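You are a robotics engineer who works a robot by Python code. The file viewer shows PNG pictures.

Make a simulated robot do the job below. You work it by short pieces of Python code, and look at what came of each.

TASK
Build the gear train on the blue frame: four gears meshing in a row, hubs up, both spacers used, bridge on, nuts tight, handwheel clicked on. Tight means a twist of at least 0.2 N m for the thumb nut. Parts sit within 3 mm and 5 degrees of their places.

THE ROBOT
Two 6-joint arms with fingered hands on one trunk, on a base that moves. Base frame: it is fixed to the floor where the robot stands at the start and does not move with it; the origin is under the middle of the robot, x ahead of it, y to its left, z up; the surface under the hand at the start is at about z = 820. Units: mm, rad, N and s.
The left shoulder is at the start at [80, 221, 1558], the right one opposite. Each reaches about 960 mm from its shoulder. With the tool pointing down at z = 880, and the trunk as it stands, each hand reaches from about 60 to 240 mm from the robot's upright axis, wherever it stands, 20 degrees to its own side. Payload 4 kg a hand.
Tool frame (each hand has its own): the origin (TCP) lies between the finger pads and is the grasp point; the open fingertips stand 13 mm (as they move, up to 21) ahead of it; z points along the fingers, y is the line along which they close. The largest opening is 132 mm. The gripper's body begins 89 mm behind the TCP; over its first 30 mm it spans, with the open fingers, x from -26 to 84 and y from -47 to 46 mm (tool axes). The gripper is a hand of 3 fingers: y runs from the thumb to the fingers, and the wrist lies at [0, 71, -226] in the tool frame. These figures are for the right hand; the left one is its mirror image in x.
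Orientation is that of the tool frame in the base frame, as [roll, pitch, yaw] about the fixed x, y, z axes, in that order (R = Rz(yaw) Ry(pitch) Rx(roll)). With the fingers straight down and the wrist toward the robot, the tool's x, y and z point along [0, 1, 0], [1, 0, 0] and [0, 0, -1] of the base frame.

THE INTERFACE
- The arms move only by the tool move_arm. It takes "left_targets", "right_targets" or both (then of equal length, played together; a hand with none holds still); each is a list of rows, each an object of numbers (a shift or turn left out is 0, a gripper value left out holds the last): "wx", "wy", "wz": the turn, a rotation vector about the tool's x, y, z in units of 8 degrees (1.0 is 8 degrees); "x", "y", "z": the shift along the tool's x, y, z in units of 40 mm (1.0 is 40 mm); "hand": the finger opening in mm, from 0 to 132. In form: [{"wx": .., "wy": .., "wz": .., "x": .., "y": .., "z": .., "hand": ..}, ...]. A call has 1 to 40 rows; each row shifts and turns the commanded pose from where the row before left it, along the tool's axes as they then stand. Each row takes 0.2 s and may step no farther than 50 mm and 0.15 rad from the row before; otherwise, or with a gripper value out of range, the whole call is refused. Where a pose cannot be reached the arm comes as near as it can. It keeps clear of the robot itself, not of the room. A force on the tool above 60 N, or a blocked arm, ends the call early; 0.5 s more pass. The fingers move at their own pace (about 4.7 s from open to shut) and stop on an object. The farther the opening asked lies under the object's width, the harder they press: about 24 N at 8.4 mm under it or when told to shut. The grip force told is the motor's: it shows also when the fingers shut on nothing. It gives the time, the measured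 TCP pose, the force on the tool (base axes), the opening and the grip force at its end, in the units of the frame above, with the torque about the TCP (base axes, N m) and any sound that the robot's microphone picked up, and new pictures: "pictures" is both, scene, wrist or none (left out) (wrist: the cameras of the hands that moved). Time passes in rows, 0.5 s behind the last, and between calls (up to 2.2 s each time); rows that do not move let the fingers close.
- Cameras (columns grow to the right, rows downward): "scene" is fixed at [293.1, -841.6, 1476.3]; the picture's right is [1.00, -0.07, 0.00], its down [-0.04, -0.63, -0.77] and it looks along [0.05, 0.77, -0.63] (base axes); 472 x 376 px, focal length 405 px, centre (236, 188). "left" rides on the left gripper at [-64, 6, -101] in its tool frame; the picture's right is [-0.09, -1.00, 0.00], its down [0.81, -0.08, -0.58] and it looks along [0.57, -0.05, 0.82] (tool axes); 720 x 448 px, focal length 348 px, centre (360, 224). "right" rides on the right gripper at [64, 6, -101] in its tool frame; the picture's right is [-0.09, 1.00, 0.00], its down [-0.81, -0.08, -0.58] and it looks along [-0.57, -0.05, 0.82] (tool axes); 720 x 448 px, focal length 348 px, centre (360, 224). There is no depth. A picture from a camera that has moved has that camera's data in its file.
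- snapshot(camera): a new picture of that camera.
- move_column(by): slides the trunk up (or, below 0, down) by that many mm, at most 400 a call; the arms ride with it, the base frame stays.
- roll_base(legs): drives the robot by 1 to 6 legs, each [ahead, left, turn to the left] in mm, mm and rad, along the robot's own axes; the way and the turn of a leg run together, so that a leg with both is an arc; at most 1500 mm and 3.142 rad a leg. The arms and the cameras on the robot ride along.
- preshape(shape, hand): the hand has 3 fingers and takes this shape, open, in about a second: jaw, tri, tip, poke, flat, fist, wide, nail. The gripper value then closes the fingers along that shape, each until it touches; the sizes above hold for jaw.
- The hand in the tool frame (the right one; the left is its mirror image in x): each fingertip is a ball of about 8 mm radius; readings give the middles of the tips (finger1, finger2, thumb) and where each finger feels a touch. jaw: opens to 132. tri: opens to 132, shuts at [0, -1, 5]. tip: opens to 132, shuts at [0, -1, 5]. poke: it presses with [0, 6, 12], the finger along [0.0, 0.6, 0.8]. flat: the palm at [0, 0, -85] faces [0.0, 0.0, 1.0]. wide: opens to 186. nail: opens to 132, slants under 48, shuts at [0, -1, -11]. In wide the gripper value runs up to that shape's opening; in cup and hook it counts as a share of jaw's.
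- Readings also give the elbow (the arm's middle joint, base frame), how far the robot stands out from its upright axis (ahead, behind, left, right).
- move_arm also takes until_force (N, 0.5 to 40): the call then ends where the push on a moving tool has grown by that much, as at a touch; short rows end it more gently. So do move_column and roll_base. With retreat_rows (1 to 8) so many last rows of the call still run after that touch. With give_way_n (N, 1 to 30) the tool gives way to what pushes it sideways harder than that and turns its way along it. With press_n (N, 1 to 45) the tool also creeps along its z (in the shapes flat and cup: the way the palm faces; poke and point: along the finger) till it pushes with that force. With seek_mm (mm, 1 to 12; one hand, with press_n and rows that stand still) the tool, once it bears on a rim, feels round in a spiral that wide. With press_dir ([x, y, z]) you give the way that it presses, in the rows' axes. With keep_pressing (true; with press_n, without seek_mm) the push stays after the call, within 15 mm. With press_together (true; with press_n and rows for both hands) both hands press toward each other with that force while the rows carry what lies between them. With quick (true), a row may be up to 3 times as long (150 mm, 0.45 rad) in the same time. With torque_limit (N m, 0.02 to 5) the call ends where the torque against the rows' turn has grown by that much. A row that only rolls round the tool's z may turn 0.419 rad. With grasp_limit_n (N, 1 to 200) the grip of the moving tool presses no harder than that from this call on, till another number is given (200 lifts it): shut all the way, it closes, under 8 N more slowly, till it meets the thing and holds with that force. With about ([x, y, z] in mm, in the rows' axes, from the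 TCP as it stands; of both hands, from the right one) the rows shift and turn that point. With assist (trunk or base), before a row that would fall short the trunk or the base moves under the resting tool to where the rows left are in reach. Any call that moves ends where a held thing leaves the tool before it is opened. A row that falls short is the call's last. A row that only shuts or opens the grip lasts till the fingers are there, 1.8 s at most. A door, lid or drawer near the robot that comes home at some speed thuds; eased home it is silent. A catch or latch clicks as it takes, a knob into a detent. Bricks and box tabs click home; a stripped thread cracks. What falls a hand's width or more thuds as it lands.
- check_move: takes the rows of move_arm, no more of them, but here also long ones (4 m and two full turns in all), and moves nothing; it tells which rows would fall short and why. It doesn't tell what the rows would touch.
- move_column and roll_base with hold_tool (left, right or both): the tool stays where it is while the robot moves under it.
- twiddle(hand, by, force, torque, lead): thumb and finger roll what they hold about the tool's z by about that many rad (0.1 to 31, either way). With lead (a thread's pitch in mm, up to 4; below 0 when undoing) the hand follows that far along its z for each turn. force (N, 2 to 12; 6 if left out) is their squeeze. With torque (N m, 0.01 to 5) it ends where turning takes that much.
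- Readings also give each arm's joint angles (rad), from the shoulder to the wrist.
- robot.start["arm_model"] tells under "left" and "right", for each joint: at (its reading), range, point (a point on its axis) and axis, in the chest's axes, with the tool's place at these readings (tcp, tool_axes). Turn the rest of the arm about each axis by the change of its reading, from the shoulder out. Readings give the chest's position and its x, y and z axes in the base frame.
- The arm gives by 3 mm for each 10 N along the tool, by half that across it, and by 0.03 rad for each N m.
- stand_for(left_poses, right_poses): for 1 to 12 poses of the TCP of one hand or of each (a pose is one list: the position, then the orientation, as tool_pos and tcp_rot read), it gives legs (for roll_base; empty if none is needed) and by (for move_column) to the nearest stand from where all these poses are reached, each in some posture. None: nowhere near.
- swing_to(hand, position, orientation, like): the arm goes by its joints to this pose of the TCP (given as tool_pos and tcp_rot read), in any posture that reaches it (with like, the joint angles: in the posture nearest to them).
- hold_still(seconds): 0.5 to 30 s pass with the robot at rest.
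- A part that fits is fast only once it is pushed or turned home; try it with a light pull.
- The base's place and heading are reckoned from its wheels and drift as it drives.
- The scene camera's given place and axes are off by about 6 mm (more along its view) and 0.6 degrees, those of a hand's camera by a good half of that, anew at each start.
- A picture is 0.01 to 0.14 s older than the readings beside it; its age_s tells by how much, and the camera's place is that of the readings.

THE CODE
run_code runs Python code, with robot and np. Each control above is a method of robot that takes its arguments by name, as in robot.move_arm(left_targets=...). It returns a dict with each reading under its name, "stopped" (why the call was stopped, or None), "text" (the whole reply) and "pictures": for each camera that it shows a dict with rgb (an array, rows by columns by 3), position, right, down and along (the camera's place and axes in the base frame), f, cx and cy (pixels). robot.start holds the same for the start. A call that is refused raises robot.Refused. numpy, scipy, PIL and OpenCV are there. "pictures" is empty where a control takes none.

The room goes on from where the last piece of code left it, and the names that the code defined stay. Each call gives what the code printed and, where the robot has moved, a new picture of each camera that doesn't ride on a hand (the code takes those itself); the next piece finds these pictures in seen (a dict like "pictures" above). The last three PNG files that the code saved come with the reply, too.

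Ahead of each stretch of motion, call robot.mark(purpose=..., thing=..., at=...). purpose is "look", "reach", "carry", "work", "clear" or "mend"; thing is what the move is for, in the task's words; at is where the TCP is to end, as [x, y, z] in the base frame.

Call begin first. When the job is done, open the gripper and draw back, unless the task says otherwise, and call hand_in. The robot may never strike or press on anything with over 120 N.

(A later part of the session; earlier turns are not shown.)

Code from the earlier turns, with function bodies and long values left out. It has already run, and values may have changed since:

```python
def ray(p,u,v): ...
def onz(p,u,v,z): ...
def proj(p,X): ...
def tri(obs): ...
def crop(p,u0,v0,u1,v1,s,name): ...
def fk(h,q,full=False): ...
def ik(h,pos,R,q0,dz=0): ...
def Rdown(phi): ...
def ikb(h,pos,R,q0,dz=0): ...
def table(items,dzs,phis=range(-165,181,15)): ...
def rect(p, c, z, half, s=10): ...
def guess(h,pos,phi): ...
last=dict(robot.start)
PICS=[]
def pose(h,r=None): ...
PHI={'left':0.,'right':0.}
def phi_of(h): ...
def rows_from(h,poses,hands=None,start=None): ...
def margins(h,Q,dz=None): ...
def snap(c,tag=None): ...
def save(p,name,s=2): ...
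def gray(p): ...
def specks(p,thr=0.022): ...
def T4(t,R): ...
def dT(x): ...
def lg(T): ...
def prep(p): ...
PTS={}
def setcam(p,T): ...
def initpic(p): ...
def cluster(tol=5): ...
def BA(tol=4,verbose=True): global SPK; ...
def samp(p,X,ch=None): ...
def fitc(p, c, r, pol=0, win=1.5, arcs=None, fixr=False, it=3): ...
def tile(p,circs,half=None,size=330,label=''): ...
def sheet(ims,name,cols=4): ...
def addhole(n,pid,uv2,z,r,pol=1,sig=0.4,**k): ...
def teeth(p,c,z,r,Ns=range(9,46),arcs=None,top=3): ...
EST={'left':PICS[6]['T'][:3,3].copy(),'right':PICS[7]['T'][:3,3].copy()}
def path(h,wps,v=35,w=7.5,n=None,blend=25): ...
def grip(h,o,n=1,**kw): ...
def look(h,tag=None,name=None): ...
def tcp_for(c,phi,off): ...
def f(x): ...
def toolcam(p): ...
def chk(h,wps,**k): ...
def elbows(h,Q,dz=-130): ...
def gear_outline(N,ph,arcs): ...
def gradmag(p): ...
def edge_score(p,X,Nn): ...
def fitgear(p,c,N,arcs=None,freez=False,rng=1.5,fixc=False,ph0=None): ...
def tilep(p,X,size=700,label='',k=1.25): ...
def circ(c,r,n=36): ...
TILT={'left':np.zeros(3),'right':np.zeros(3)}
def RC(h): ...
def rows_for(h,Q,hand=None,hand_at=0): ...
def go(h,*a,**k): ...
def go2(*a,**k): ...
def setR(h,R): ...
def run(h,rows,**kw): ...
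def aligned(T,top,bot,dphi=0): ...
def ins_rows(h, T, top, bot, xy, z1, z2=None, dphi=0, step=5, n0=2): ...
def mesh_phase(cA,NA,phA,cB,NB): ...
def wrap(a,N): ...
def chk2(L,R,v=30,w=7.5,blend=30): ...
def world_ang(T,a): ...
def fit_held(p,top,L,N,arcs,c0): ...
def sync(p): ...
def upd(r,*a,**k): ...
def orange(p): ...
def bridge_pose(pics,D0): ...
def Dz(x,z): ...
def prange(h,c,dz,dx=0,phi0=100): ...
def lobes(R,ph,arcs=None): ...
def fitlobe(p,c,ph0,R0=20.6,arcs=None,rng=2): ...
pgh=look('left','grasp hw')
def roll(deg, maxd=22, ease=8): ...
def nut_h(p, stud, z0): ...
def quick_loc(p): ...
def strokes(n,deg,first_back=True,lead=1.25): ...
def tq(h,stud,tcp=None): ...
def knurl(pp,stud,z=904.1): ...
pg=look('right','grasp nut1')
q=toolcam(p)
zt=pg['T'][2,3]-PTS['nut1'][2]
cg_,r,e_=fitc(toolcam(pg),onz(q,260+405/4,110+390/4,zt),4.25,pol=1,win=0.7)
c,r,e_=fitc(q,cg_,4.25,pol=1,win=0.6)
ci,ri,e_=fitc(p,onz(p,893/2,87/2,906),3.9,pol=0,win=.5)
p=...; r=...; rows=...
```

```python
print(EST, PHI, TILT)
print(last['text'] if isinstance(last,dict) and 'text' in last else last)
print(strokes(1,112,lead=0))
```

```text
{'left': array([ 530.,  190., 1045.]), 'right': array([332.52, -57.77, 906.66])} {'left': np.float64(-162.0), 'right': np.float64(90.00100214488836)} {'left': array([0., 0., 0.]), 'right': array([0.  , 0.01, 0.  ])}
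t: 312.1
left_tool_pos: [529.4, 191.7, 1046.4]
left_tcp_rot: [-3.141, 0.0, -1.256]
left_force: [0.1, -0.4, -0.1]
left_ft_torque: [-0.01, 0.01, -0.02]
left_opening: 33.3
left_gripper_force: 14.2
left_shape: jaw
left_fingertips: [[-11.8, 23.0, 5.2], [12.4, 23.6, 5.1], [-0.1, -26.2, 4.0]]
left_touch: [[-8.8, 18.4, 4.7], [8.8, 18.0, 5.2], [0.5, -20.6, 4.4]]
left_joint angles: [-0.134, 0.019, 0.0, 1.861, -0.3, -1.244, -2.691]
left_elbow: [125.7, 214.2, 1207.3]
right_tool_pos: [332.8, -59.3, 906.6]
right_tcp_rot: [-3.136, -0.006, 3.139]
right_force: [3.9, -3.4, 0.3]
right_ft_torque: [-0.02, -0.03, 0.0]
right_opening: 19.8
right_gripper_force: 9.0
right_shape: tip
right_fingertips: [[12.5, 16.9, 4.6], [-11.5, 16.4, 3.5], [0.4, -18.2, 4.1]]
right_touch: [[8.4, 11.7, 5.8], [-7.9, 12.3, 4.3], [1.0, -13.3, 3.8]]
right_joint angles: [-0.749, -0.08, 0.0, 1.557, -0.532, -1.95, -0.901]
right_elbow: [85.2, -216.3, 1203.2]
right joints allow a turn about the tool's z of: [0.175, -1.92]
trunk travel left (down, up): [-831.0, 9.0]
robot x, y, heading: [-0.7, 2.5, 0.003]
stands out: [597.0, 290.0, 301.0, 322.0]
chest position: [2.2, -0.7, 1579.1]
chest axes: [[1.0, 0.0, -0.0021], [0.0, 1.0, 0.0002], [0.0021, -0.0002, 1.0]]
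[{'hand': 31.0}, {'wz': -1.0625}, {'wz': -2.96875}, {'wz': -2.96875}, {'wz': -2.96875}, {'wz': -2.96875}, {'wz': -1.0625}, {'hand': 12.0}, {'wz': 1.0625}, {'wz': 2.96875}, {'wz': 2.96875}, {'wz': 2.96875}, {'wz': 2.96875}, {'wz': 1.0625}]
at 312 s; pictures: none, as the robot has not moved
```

```python
robot.mark(purpose='work',thing='left thumb nut',at=[332.5,-57.8,905.8])
def firm_stroke(dz=0.3):
    rows=[{'hand':31.}]+roll(-112)
    rows[-1]['z']=dz/40
    rows+=[{'hand':10.}]+roll(112,maxd=14,ease=7)
    return run('right',rows,grasp_limit_n=24,torque_limit=0.27)
for i in range(2):
    r=firm_stroke(0.35)
    print(i,r['stopped'],PHI['right'],phi_of('right'),last['right_ft_torque'],last['right_force'],last['right_gripper_force'],tq('right','studL'))
    p=look('right')
    if r['stopped'] or abs(tq('right','studL'))>0.15:break
quick_loc(p)
print(p['T'][:3,3]);print(nut_h(p,'studL',904.8)[:3])
```

```text
right t 318.6 pos [331.7 -58.9 904.3] est [332.51 -57.77 906.31] phi 89.9 tilt [-0.34  0.03] F [1.2, -4.3, 0.6] T [0.01, 0.01, 0.02] open 19.4 grip 24.5 tips [[11.7, 16.3, 5.1], [-11.9, 16.1, 4.6], [-0.2, -18.1, 3.9]]
{'left_touch': [[-8.8, 17.7, 5.4], [8.7, 19.2, 5.2], [0.2, -19.3, 4.8]], 'right_touch': [[8.8, 12.4, 4.8], [-7.4, 12.5, 5.3], [-1.2, -11.6, 4.5]]}
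0 None 90.00100214488836 89.90854393298062 [0.01, 0.01, 0.02] [1.2, -4.3, 0.6] 24.5 0.02423569239129078
pic 84 right [331.52 -58.96 904.45]
right t 325.4 pos [329.4 -59.1 905.1] est [332.51 -57.77 905.96] phi 90.5 tilt [-0.4  -0.04] F [-7.1, -3.0, 1.1] T [0.05, -0.01, 0.16] open 19.5 grip 23.7 tips [[12.2, 13.2, 4.5], [-12.0, 17.7, 4.6], [0.7, -17.2, 2.9]]
{'left_touch': [[-8.8, 17.7, 5.1], [8.3, 18.2, 5.4], [0.4, -21.2, 3.9]], 'right_touch': [[6.6, 10.3, 4.0], [-9.2, 13.2, 4.6], [-0.4, -11.3, 2.6]]}
1 None 90.00100214488836 90.54985625895868 [0.05, -0.01, 0.16] [-7.1, -3.0, 1.1] 23.7 0.15824162184206347
pic 85 right [328.75 -58.69 904.89]
[327.01 -58.82 905.68]
(np.float64(902.8453440408565), array([-0.02, -0.25]), np.float64(4.482982775700137))
at 325 s; pictures: scene, right.png
```

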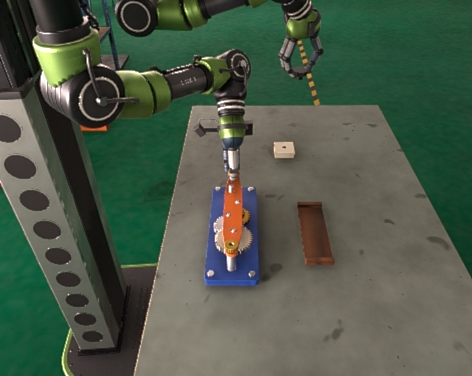

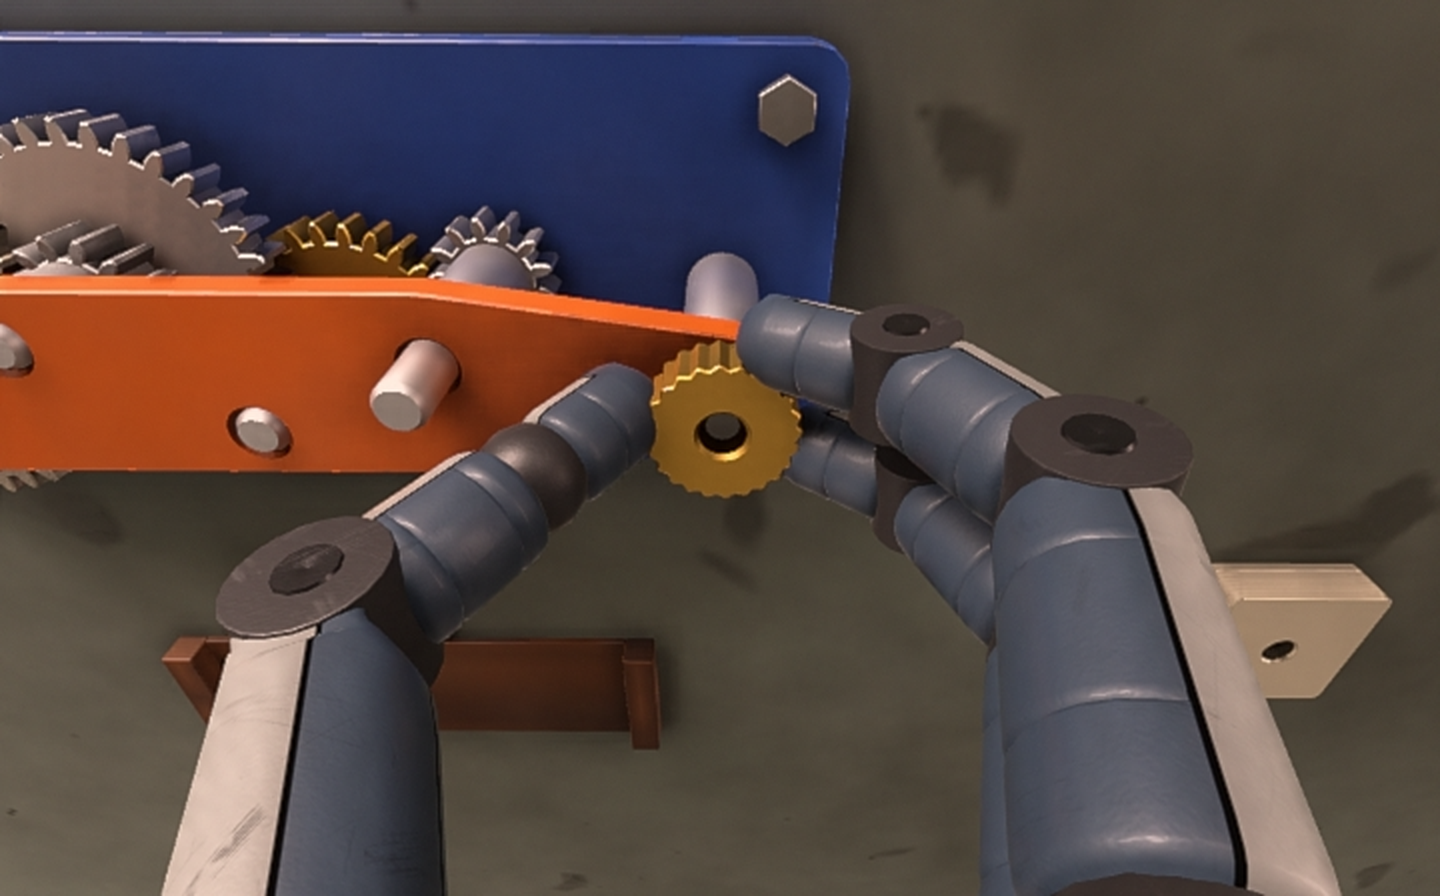

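```python
print(knurl(p,'studL',903.5));pA=p
rows=[{'hand':33.}]+roll(-55)+[{'hand':0.}]+roll(55,maxd=6,ease=4)
rows[1]['z']=-0.5/40
r=run('right',rows,grasp_limit_n=200,torque_limit=0.27)
print(r['stopped'],PHI['right'],phi_of('right'),last['right_ft_torque'],last['right_force'],last['right_gripper_force'],tq('right','studL'))
p=look('right');quick_loc(p)
print(p['T'][:3,3],tq('right','studL',p['T'][:3,3]));print(nut_h(p,'studL',904.0)[:3]);print(knurl(p,'studL',903.5))
print(r['text'])
```

```text
[(20, 27, -0.8), (22, 49, -1.1), (24, 60, -1.4), (26, 53, -1.7), (28, 32, -2.0)]
right t 333.9 pos [327.2 -57.9 903.7] est [332.51 -57.77 906.46] phi 90.3 tilt [-0.57 -0.38] F [-11.9, 1.2, -1.1] T [0.06, 0.04, 0.22] open 20.1 grip 23.9 tips [[12.1, 6.7, 2.8], [-13.0, 17.8, 5.0], [1.5, -18.5, 1.3]]
{'left_touch': [[-9.0, 17.4, 4.6], [7.9, 17.9, 5.2], [-0.3, -20.6, 4.3]], 'right_touch': [[6.5, 5.6, 2.9], [-8.9, 13.1, 5.8], [-2.2, -12.6, 1.5]]}
None 90.00100214488836 90.26691697148986 [0.06, 0.04, 0.22] [-11.9, 1.2, -1.1] 23.9 0.2104652252171971
pic 86 right [326.84 -57.34 904.04]
[326.49 -57.62 904.43] 0.21296173256328665
(np.float64(904.5775466358621), array([-0.03, -0.26]), np.float64(4.429843580585888))
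[(20, 32, -0.8), (22, 58, -1.3), (24, 70, -1.7), (26, 62, -2.0), (28, 38, -2.2)]
t: 333.9
left_tool_pos: [529.3, 193.2, 1046.4]
left_tcp_rot: [-3.141, -0.002, -1.256]
left_force: [0.2, 0.5, -0.8]
left_ft_torque: [0.0, 0.01, 0.02]
left_opening: 33.6
left_gripper_force: 13.7
left_shape: jaw
left_fingertips: [[-11.8, 22.9, 5.4], [11.8, 22.4, 4.8], [0.0, -26.4, 4.0]]
left_touch: [[-9.0, 17.4, 4.6], [7.9, 17.9, 5.2], [-0.3, -20.6, 4.3]]
left_joint angles: [-0.133, 0.023, 0.0, 1.855, -0.3, -1.243, -2.691]
left_elbow: [125.6, 216.9, 1205.5]
right_tool_pos: [327.2, -57.9, 903.7]
right_tcp_rot: [-3.135, -0.01, -3.137]
right_force: [-11.9, 1.2, -1.1]
right_ft_torque: [0.06, 0.04, 0.22]
right_opening: 20.1
right_gripper_force: 23.9
right_shape: tip
right_fingertips: [[12.1, 6.7, 2.8], [-13.0, 17.8, 5.0], [1.5, -18.5, 1.3]]
right_touch: [[6.5, 5.6, 2.9], [-8.9, 13.1, 5.8], [-2.2, -12.6, 1.5]]
right_joint angles: [-0.756, -0.087, 0.0, 1.559, -0.525, -1.95, -0.899]
right_elbow: [85.1, -214.8, 1200.1]
right joints allow a turn about the tool's z of: [0.175, -1.92]
trunk travel left (down, up): [-831.0, 9.0]
robot x, y, heading: [-0.6, 2.5, 0.003]
stands out: [596.0, 290.0, 302.0, 322.0]
chest position: [-0.1, 0.6, 1578.9]
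chest axes: [[1.0, 0.0, -0.0001], [0.0, 1.0, -0.0003], [0.0001, 0.0003, 1.0]]
at 334 s; pictures: scene, right.png
```

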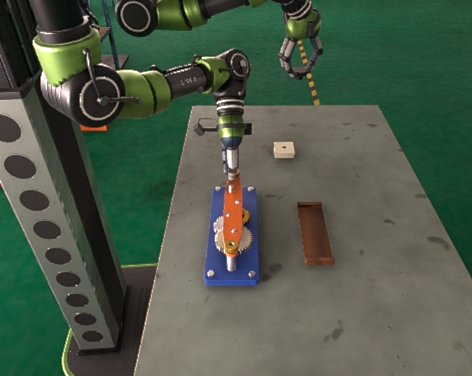

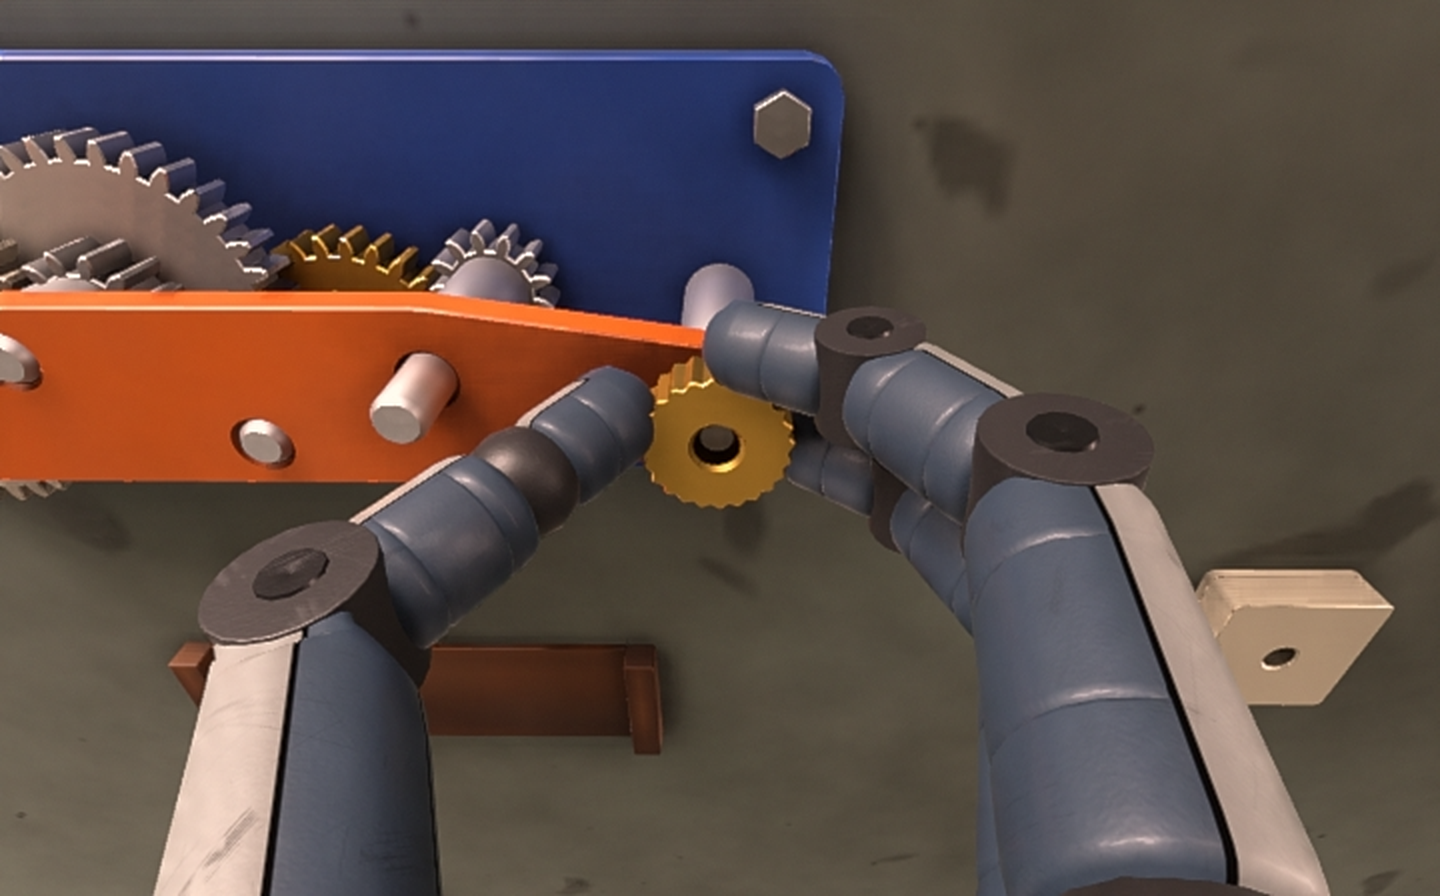

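```python
r=robot.hold_still(seconds=1.0);upd(r,('right',))
print(r['text']);print(tq('right','studL',p['T'][:3,3]))
```

```text
right t 334.9 pos [327.2 -57.9 903.7] est [332.51 -57.77 906.46] phi 90.0 tilt [-0.69 -0.38] F [-12.1, 0.9, 0.4] T [0.07, 0.0, 0.22] open 20.2 grip 24.1 tips [[12.1, 6.7, 2.8], [-11.5, 18.1, 4.7], [1.5, -18.5, 1.3]]
{'left_mean force': [0.04, 0.14, -0.25], 'left_touch': [[-9.7, 17.9, 5.4], [8.9, 18.9, 5.0], [0.0, -20.0, 3.7]], 'right_mean force': [-12.69, 0.37, -0.16], 'right_touch': [[6.9, 4.6, 1.9], [-10.2, 12.8, 6.3], [-1.9, -12.9, 2.0]]}
t: 334.9
left_tool_pos: [529.2, 193.1, 1046.4]
left_tcp_rot: [-3.141, 0.0, -1.256]
left_force: [0.4, 0.3, -0.9]
left_mean force: [0.04, 0.14, -0.25]
left_ft_torque: [-0.04, -0.04, 0.03]
left_opening: 33.8
left_gripper_force: 13.9
left_shape: jaw
left_fingertips: [[-11.8, 22.9, 5.4], [11.5, 23.9, 5.2], [-0.3, -25.7, 4.0]]
left_touch: [[-9.7, 17.9, 5.4], [8.9, 18.9, 5.0], [0.0, -20.0, 3.7]]
left_joint angles: [-0.133, 0.023, 0.0, 1.855, -0.3, -1.243, -2.691]
left_elbow: [125.6, 216.9, 1205.5]
right_tool_pos: [327.2, -57.9, 903.7]
right_tcp_rot: [-3.135, -0.012, -3.141]
right_force: [-12.1, 0.9, 0.4]
right_mean force: [-12.69, 0.37, -0.16]
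right_ft_torque: [0.07, 0.0, 0.22]
right_opening: 20.2
right_gripper_force: 24.1
right_shape: tip
right_fingertips: [[12.1, 6.7, 2.8], [-11.5, 18.1, 4.7], [1.5, -18.5, 1.3]]
right_touch: [[6.9, 4.6, 1.9], [-10.2, 12.8, 6.3], [-1.9, -12.9, 2.0]]
right_joint angles: [-0.756, -0.087, 0.0, 1.559, -0.525, -1.95, -0.899]
right_elbow: [85.1, -214.8, 1200.1]
trunk travel left (down, up): [-831.0, 9.0]
robot x, y, heading: [-0.6, 2.5, 0.003]
stands out: [596.0, 290.0, 302.0, 322.0]
chest position: [-0.2, 0.5, 1578.9]
chest axes: [[1.0, 0.0, 0.0], [0.0, 1.0, -0.0003], [0.0, 0.0003, 1.0]]
0.21471328937868495
at 335 s; pictures: scene
```

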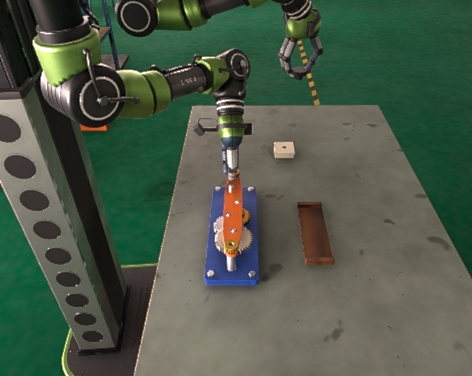

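```python
s=robot.snapshot(camera='right');print(s['text'])
TT=[]
if 'right_ft_torque' in s:
    for i in range(10):
        s=robot.snapshot(camera='right');TT.append(s['right_ft_torque']+s['left_ft_torque'])
else:
    for i in range(5):
        s=robot.hold_still(seconds=0.5);TT.append(s['right_ft_torque']+s['left_ft_torque'])
    upd(s,('right',))
print(np.array(TT),np.mean(TT,0))
```

```text
taken
right t 337.5 pos [327.3 -58.1 903.7] est [332.51 -57.77 906.46] phi 90.2 tilt [-0.69 -0.38] F [-12.0, -0.3, -0.8] T [0.05, 0.05, 0.26] open 19.8 grip 24.0 tips [[11.6, 7.7, 4.8], [-11.5, 18.1, 4.7], [1.5, -18.5, 1.3]]
{'left_mean force': [0.02, 0.03, -0.09], 'left_touch': [[-8.4, 18.3, 4.6], [9.6, 18.7, 5.2], [0.2, -20.0, 3.4]], 'right_mean force': [-11.9, 0.45, -0.3], 'right_touch': [[7.2, 5.9, 4.4], [-9.9, 12.9, 4.7], [-1.9, -12.8, 2.3]]}
[[ 0.06  0.07  0.27  0.04  0.   -0.02]
 [ 0.04  0.03  0.25  0.02  0.   -0.03]
 [ 0.07  0.02  0.25  0.01 -0.05 -0.03]
 [ 0.03  0.05  0.25  0.    0.    0.02]
 [ 0.05  0.05  0.26 -0.05 -0.02  0.04]] [ 0.05  0.04  0.26  0.   -0.01 -0.  ]
at 337 s; pictures: scene
```

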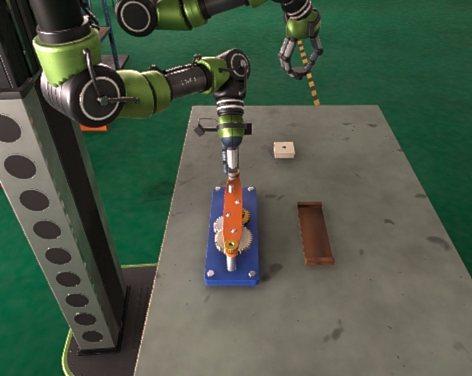

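```python
for tgt in [(480,-480,1030,130),(500,-420,1040,150),(450,-450,1040,140),(520,-400,1045,160)]:
    print(tgt,chk('right',[(332.5,-57.8,965,92),tgt]))
for ph in(-165,-175,-185):
    print(ph,chk('left',[(322.4,-113.2,975,ph),(322.4,-113.2,940,ph)]))
```

```text
(480, -480, 1030, 130) (17, -0.03, 'right hand would fall short: row 2, 3 (row 2: joint 5 at its end (1 is at the shoulder); short by 5.0 mm and 0.0 rad; another posture of the arm reaches the last pose; with assist the robot looks for a place from which the rows are in reach)')
(500, -420, 1040, 150) (16, -0.04, 'right hand would fall short: row 3 (row 3: joint 5 at its end (1 is at the shoulder); short by 31.0 mm and 0.052 rad; no clear posture reaches the last pose from here; it does with the base 71.0 mm ahead and 71.0 to the left; it does with the tool turned by [-0.14, -0.227, 0.0] rad about the base axes; with assist the robot looks for a place from which the rows are in reach)')
(450, -450, 1040, 140) (16, -0.03, 'right hand would fall short: row 2, 3 (row 2: joint 5 at its end (1 is at the shoulder); short by 5.0 mm and 0.0 rad; another posture of the arm reaches the last pose; with assist the robot looks for a place from which the rows are in reach)')
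(520, -400, 1045, 160) (15, -0.18, 'right hand would fall short: row 2, 14, 15 (row 2: joint 5 at its end (1 is at the shoulder); short by 6.0 mm and 0.0 rad; no clear posture reaches the last pose from here; it does with the base 100.0 mm ahead and 0.0 to the left; it does with the tool turned by [-0.244, 0.087, 0.0] rad about the base axes; with assist the robot looks for a place from which the rows are in reach)')
-165 (14, 0.34, 'left hand would fall short: row 7, 8, 9, 10, 11, 12, 13, 14 (row 7: the arm would meet the other arm; short by 6.0 mm and 0.0 rad; the last pose is in reach with the trunk moved by -200.0 mm; with assist the robot looks for a place from which the rows are in reach)')
-175 (14, 0.33, 'left hand would fall short: row 7, 8, 9, 10, 11, 12, 13, 14 (row 7: the arm would meet the other arm; short by 7.0 mm and 0.0 rad; the last pose is in reach with the trunk moved by -200.0 mm; with assist the robot looks for a place from which the rows are in reach)')
-185 (14, 0.33, 'left hand would fall short: row 7, 8, 9, 10, 11, 12, 13, 14 (row 7: the arm would meet the other arm; short by 6.0 mm and 0.0 rad; the last pose is in reach with the trunk moved by -250.0 mm; with assist the robot looks for a place from which the rows are in reach)')
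at 337 s; pictures: scene
```

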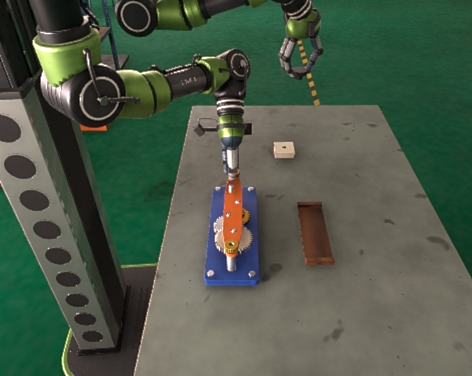

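```python
for mid in[(332.5,-57.8,955,125),(332.5,-57.8,955,140),(332.5,-57.8,960,150)]:
  for tgt in [(480,-480,1010,150),(500,-450,1000,160),(520,-450,1020,150),(480,-500,1000,165)]:
    c=chk('right',[mid,tgt]);print(mid,tgt,c[:2],c[2][:70])
```

```text
(332.5, -57.8, 955, 125) (480, -480, 1010, 150) (20, -0.21) right hand would fall short: row 18, 19, 20 (row 18: joint 6 at its en
(332.5, -57.8, 955, 125) (500, -450, 1000, 160) (19, -0.34) right hand would fall short: row 16, 17, 18, 19 (row 16: joint 6 at it
(332.5, -57.8, 955, 125) (520, -450, 1020, 150) (19, -0.08) right hand would fall short: row 18, 19 (row 18: joint 6 at its end (1
(332.5, -57.8, 955, 125) (480, -500, 1000, 165) (20, -0.59) right hand would fall short: row 16, 17, 18, 19, 20 (row 16: joint 6 a
(332.5, -57.8, 955, 140) (480, -480, 1010, 150) (22, -0.21) right hand would fall short: row 19, 20, 21, 22 (row 19: joint 6 at it
(332.5, -57.8, 955, 140) (500, -450, 1000, 160) (21, -0.34) right hand would fall short: row 18, 19, 20, 21 (row 18: joint 6 at it
(332.5, -57.8, 955, 140) (520, -450, 1020, 150) (21, -0.08) right hand would fall short: row 20 (row 20: joint 6 at its end (1 is 
(332.5, -57.8, 955, 140) (480, -500, 1000, 165) (22, -0.59) right hand would fall short: row 17, 18, 19, 20, 21, 22 (row 17: joint
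(332.5, -57.8, 960, 150) (480, -480, 1010, 150) (23, -0.21) right hand would fall short: row 20, 21, 22, 23 (row 20: joint 6 at it
(332.5, -57.8, 960, 150) (500, -450, 1000, 160) (22, -0.34) right hand would fall short: row 18, 19, 20, 21, 22 (row 18: joint 6 a
(332.5, -57.8, 960, 150) (520, -450, 1020, 150) (22, -0.08) right hand would fall short: row 21 (row 21: joint 6 at its end (1 is 
(332.5, -57.8, 960, 150) (480, -500, 1000, 165) (23, -0.59) right hand would fall short: row 17, 18, 19, 20, 21, 22, 23 (row 17: j
at 337 s; pictures: scene
```

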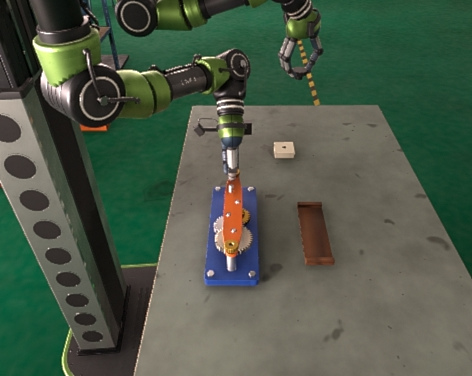

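```python
for ph in(105,112,120):
  for tgt in [(480,-480,1010,ph),(500,-450,1000,ph),(450,-520,1000,ph)]:
    c=chk('right',[(332.5,-57.8,960,ph),tgt]);print(tgt,c[:2],c[2][:70])
```

```text
(480, -480, 1010, 105) (17, 0.06) every row is in reach
(500, -450, 1000, 105) (16, 0.06) every row is in reach
(450, -520, 1000, 105) (18, 0.06) every row is in reach
(480, -480, 1010, 112) (18, 0.07) every row is in reach
(500, -450, 1000, 112) (17, 0.07) every row is in reach
(450, -520, 1000, 112) (19, 0.07) every row is in reach
(480, -480, 1010, 120) (19, 0.07) every row is in reach
(500, -450, 1000, 120) (18, 0.07) every row is in reach
(450, -520, 1000, 120) (20, 0.07) every row is in reach
at 337 s; pictures: scene
```

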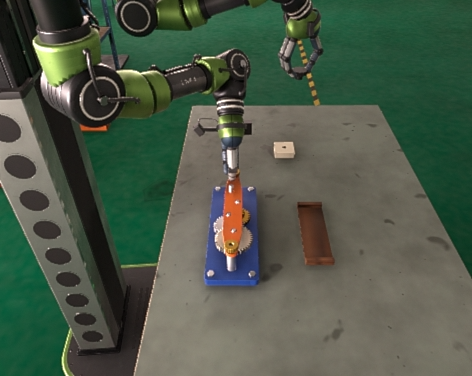

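```python
robot.mark(purpose='clear',thing='left thumb nut',at=[450,-500,1005])
grip('right',40)
go('right',[(332.5,-57.8,962,108),(450,-500,1005,108)],blend=20)
for ph in(-162,-170,-180):
    c=chk('left',[(322.4,-113.2,975,ph),(322.4,-113.2,940,ph)]);print(ph,c[:2],c[2][:150])
pl=look('left')
```

```text
right t 340.0 pos [326.1 -57.5 904. ] est [332.51 -57.77 906.46] phi 90.3 tilt [-0.86 -0.38] F [0.1, 0.2, 0.1] T [-0.01, 0.0, -0.01] open 41.3 grip 0.0 tips [[11.8, 28.6, 5.6], [-11.3, 28.3, 5.1], [-0.3, -28.4, 4.3]]
{'left_mean force': [-0.16, 0.0, -0.11], 'left_touch': [[-9.0, 18.6, 5.0], [10.0, 19.4, 5.5], [-0.1, -19.9, 3.4]], 'right_mean force': [-1.0, -0.32, 0.75]}
right t 344.2 pos [ 447.2 -500.8 1004.8] est [ 450. -500. 1005.] phi 107.7 tilt [0.28 0.25] F [0.2, -0.3, 0.5] T [0.04, -0.02, 0.01] open 40.6 grip 0.0 tips [[11.6, 27.9, 4.6], [-11.3, 28.3, 5.1], [-0.3, -28.4, 4.3]]
{'left_touch': [[-9.1, 18.1, 4.0], [9.3, 18.9, 4.2], [-0.8, -20.6, 3.2]]}
-162 (14, 0.34) every row is in reach
-170 (14, 0.33) every row is in reach
-180 (14, 0.33) every row is in reach
pic 87 left [ 529.63  190.75 1046.88]
at 344 s; pictures: scene, left.png
```

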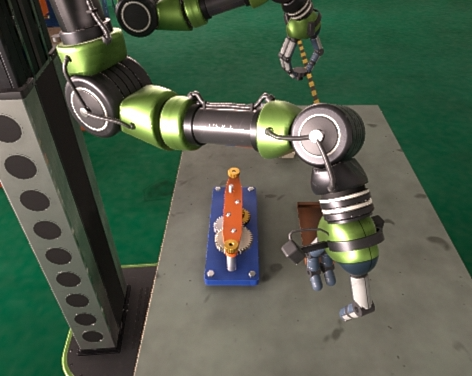

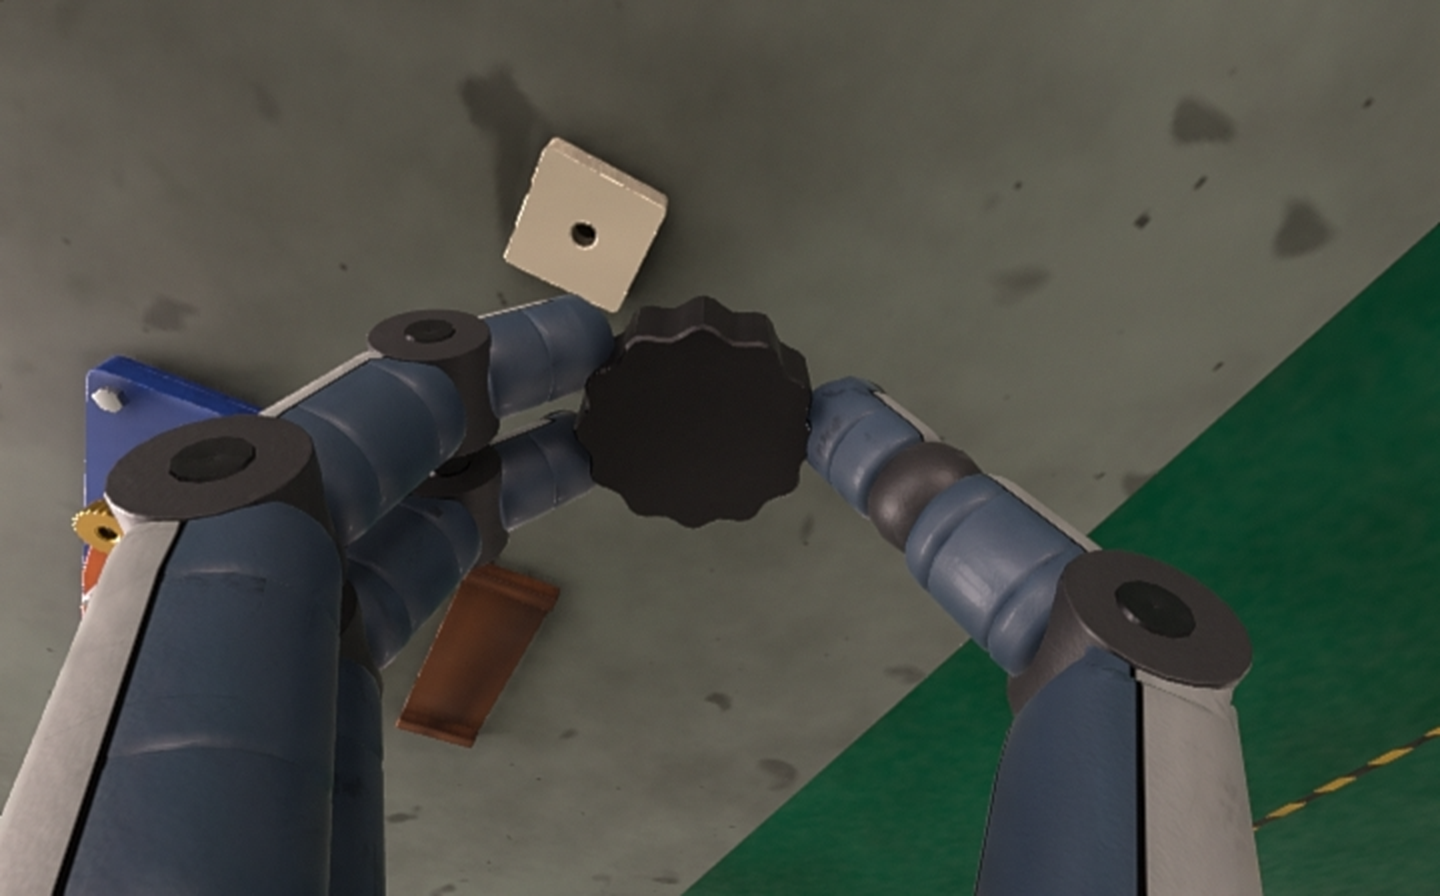

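```python
crop(p,170,160,250,235,10,'a.png')
for pp in(pA,p):
    X=onz(pp,*( (199,205) if pp is pA else (199,211.5)),906);c,r,e_=fitc(pp,X,4.0,pol=-1,win=1.2,it=4);print(X,c,r)
tl=[]
for pp in(pgh,pl):
    q=toolcam(pp)
    c,R,ph,P=fitlobe(q,[0.7,1,-0.3],np.arange(0,30,3),20.4,[(-70,70)],2);print(c,R,ph)
    from PIL import Image,ImageDraw
    im=Image.fromarray(np.clip(pp['rgb'].astype(float)**.7*5.3*1.2,0,255).astype('uint8')).crop((270,130,440,280)).resize((850,750),Image.BICUBIC);d=ImageDraw.Draw(im)
    for dz,col in((0,'red'),(12,'yellow')):
        for X in c+[0,0,dz]+lobes(R,ph)[0]:
            u,v=proj(q,X);u=(u-270)*5;v=(v-130)*5;d.ellipse((u-1,v-1,u+1,v+1),fill=col)
    tl.append(im)
S=Image.new('RGB',(1700,750));S.paste(tl[0],(0,0));S.paste(tl[1],(850,0));S.save('b.png')
```

```text
[ 320.91 -113.11  906.  ] [ 320.84 -113.41  906.  ] 4.297994239136061
[ 322.08 -112.27  906.  ] [ 322.07 -112.68  906.  ] 4.195251293747909
[ 0.95  0.69 -0.3 ] 21.080029286180306 28.377039624497876
[ 1.   0.4 -0.3] 21.14263777525718 28.409270275439567
at 344 s; pictures: a.png, b.png
```

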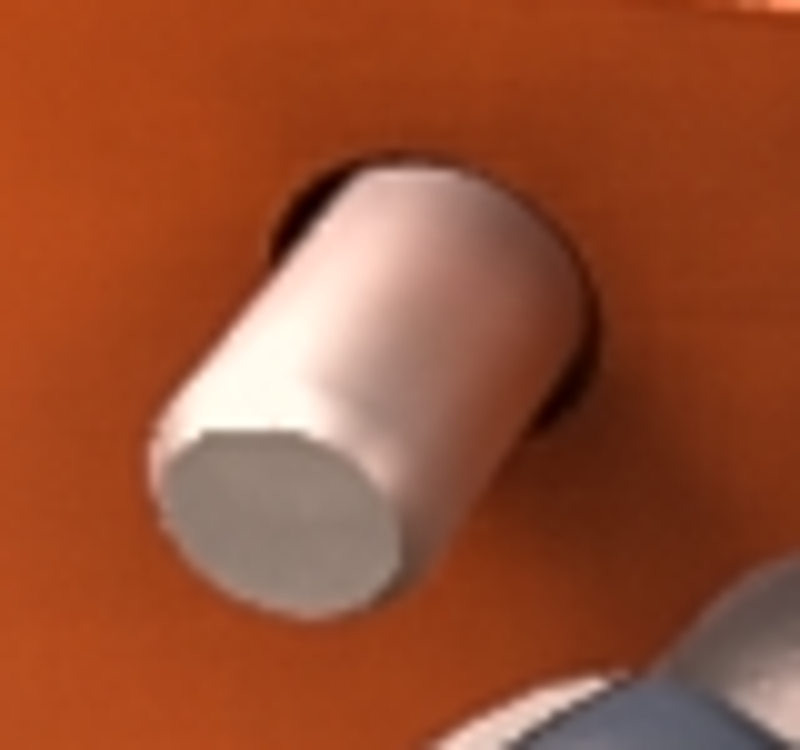

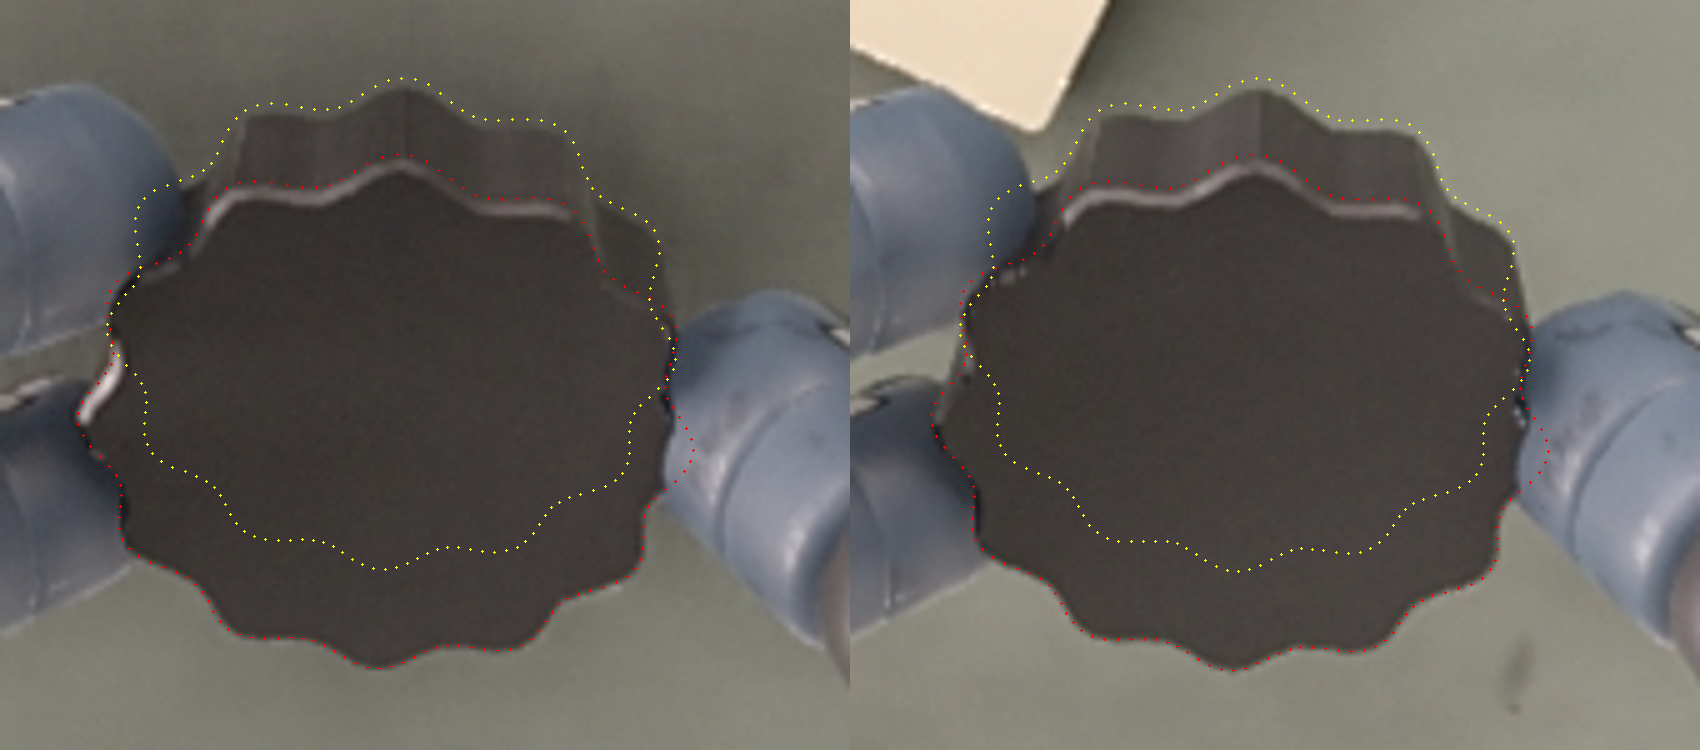

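```python
ims=[]
ids=sorted(PICS) if isinstance(PICS,dict) else range(len(PICS))
for i in ids:
    pp=PICS[i]
    if pp['cam']=='scene' or i<40:continue
    X=np.array([322.2,-113.1,906.]);uv=proj(pp,X);D=np.linalg.norm(pp['position']-X)
    if not(15<uv[0]<705 and 15<uv[1]<433) or D>200:continue
    g=np.linspace(-10,10,300);G=np.stack(np.meshgrid(g,g),-1);W=np.stack([X[0]-G[...,1],X[1]-G[...,0],0*G[...,0]+X[2]],-1)
    im=Image.fromarray(np.clip(samp(pp,W,1),0,255).astype('uint8'));ImageDraw.Draw(im).text((3,3),'%d %s %d'%(i,pp['cam'],D),fill=(0,255,0));ims.append(im)
print(len(ims));sheet(ims[-24:],'a.png',6)
```

```text
15
at 344 s; pictures: a.png
```

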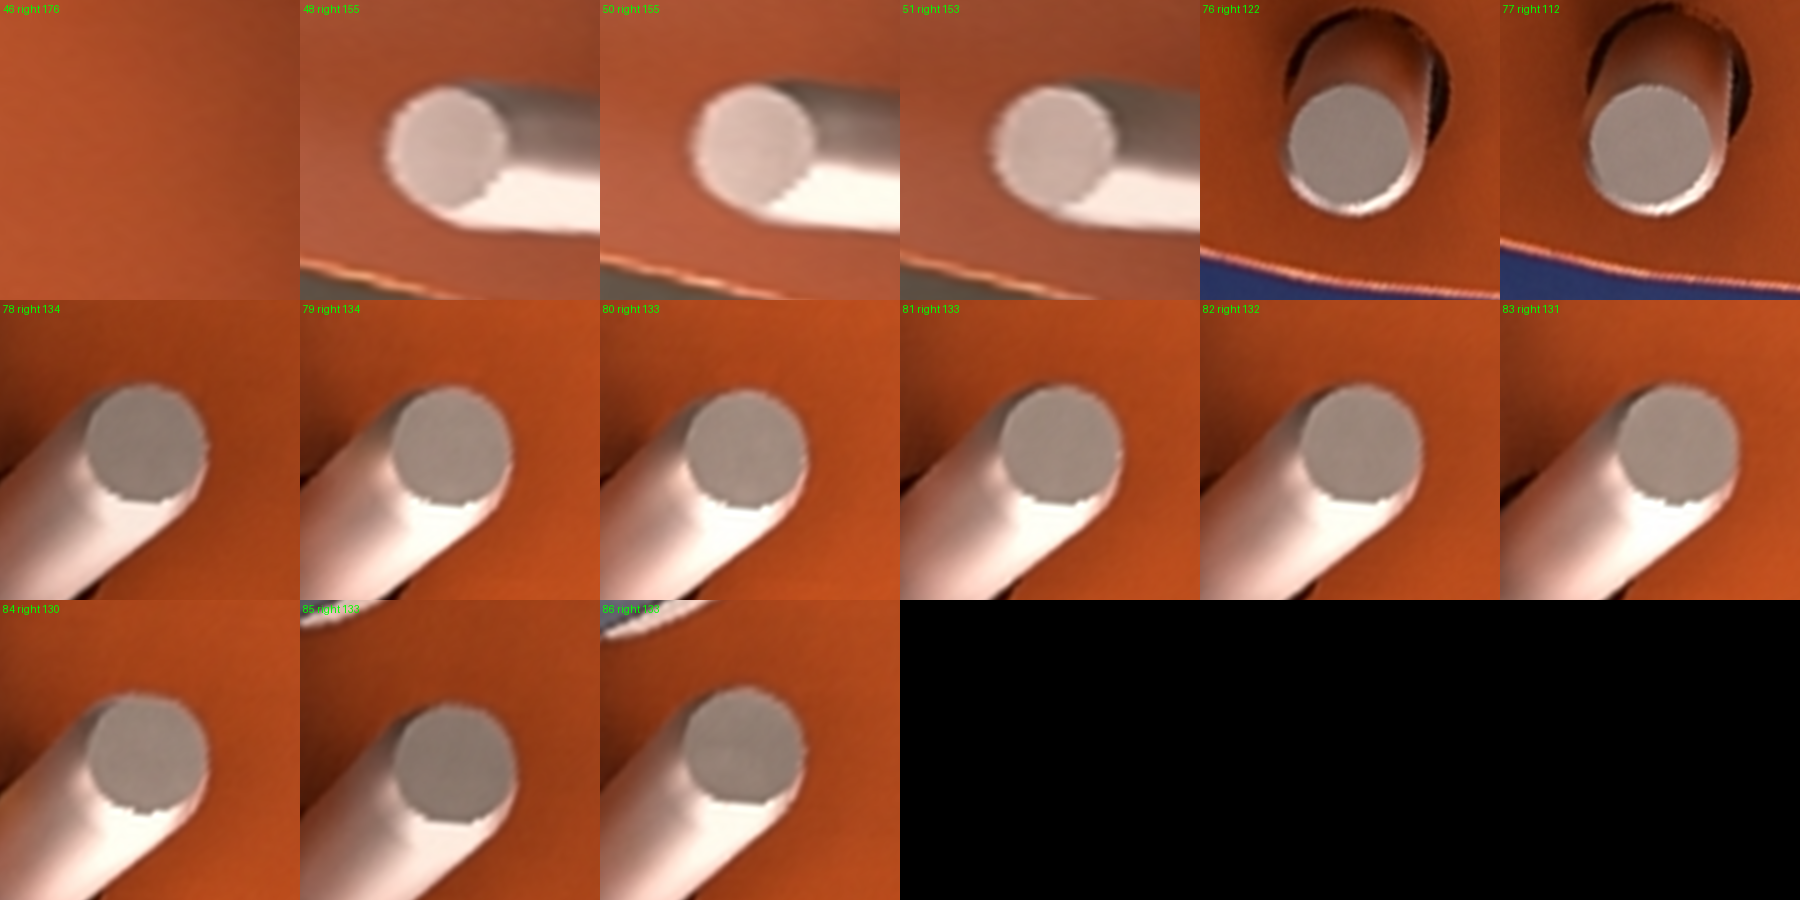

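```python
TIP=np.array([322.3,-113.1,906.]);ph=-178
xy=tcp_for(TIP,ph,(1.0,0.5))
robot.mark(purpose='carry',thing='handwheel',at=[float(xy[0]),float(xy[1]),917])
go('left',[(xy[0],xy[1],975,ph),(xy[0],xy[1],938,ph)],blend=25)
p=look('left');print(quick_loc(p),p['T'][:3,3])
```

```text
left t 348.2 pos [ 321.7 -109.1  936.9] est [ 322.76 -112.08  938.  ] phi -178.3 tilt [ 0.27 -0.11] F [-0.1, 0.2, 0.1] T [0.03, 0.02, 0.01] open 33.3 grip 13.8 tips [[-11.8, 22.9, 5.4], [11.5, 23.9, 5.2], [-0.3, -25.7, 4.0]]
{'left_touch': [[-8.8, 18.4, 6.1], [8.7, 17.8, 5.9], [0.9, -19.7, 4.5]]}
pic 88 left [ 322.27 -109.86  936.49]
6 [ 322.66 -110.01  935.92]
at 348 s; pictures: scene, left.png
```

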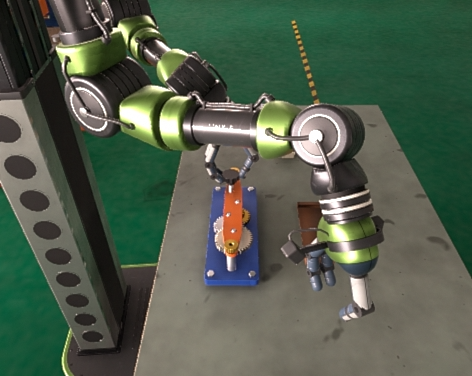

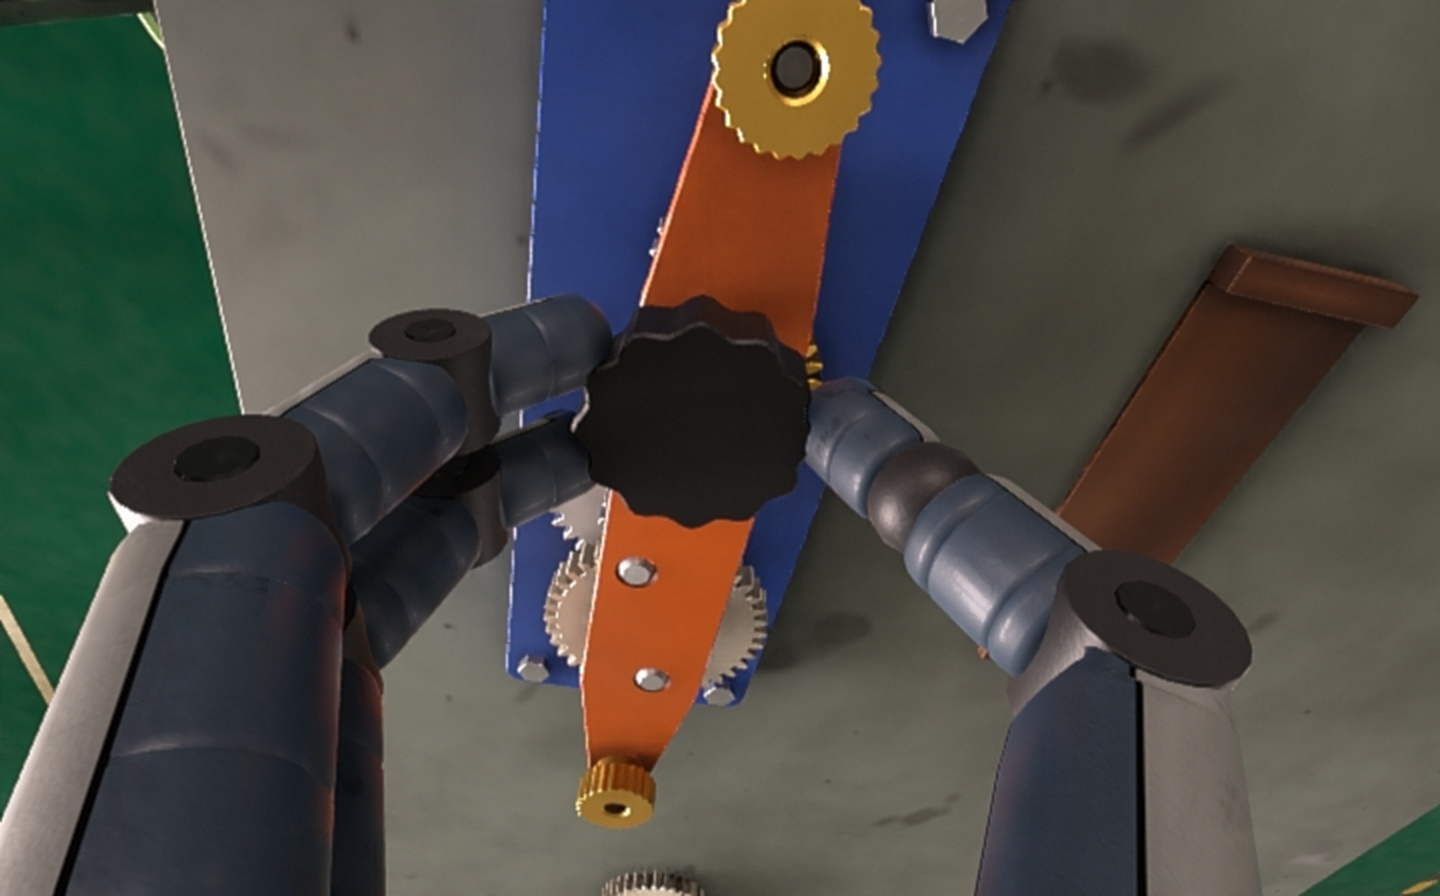

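```python
print({k:v for k,v in PTS.items()})
t1=addhole('s2',p['id'],(635,571),891,3.8,pol=0,win=0.8,fixr=True)
t2=addhole('s3',p['id'],(651,680),891,3.8,pol=0,win=0.8,fixr=True)
t3=addhole('studL',p['id'],(794,66),PTS['studL'][2],2.8,pol=-1,win=0.8)
print(quick_loc(p),p['T'][:3,3],p['x'])
for n in('s2','s3','studL'):print(n,proj(p,PTS[n])-p['obs'][n][:2])
c1,r1,_=fitc(p,np.r_[PTS['studL'][:2],904.9],12.6,pol=0,win=1.5,arcs=[(170,380)]);print(c1,r1)
c2,r2,_=fitc(p,np.r_[PTS['studR'][:2],904.2],4.3,pol=1,win=1.5);print(c2,r2)
q=toolcam(p);c,R,ph_,P=fitlobe(q,[0.7,1,0.2],np.arange(0,30,3),20.8,[(-70,70)],2);print(c,R,ph_)
sheet([t1,t2,t3,tile(p,[(c1,r1)]),tile(p,[(c2,r2)])],'a.png',5)
tilep(q,c+lobes(R,ph_)[0]).save('b.png')
```

```text
{'b3': array([ 518.53, -168.32,  839.04]), 'b4': array([ 495.96, -209.05,  838.98]), 'b5': array([ 503.75, -258.9 ,  839.02]), 'b6': array([ 495.41, -313.18,  839.03]), 'brass': array([561.8 , 218.63, 864.  ]), 'silver': array([620.74, 109.61, 853.35]), 'sp2': array([ 571.18, -452.88,  830.05]), 'white': array([ 718.28, -218.49,  842.1 ]), 'b1': array([516.62, -74.25, 839.05]), 'b2': array([ 506.73, -129.54,  839.04]), 's1': array([ 334.39, -151.92,  891.05]), 's2': array([ 311.77, -192.56,  890.98]), 's3': array([ 319.63, -242.52,  890.95]), 'hole': array([ 321.93, -113.26,  835.34]), 'nut1': array([445.18, -48.6 , 835.35]), 'sp1': array([ 258.23, -366.27,  841.  ]), 'pR': array([ 311.84, -296.84,  879.04]), 'studR': array([ 311.54, -296.87,  901.36]), 'intop': array([490.31, 136.65, 908.09]), 'studL': array([332.33, -57.62, 902.33]), 'nut2': array([ 572.19, -314.3 ,  835.29]), 'hw': array([708.9 ,   3.18, 845.75])}
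s2 88 [ 311.77 -192.47  891.  ] 3.8 0.06
s3 88 [ 320.07 -241.    891.  ] 3.8 0.09
studL 88 [332.41 -57.66 902.33] 3.05 0.03
9 [ 322.55 -109.99  936.1 ] [ 0.14 -0.28  0.39  0.95 -0.33  0.05]
s2 [ 0.16 -0.06]
s3 [-0.67  1.14]
studL [-0.03 -0.14]
[332.34 -57.59 904.9 ] 13.888655141446003
[ 311.01 -299.1   904.2 ] 3.9770616814721675
[1.43 0.47 0.2 ] 21.12149788782088 -1.2835656217400166
at 348 s; pictures: a.png, b.png
```

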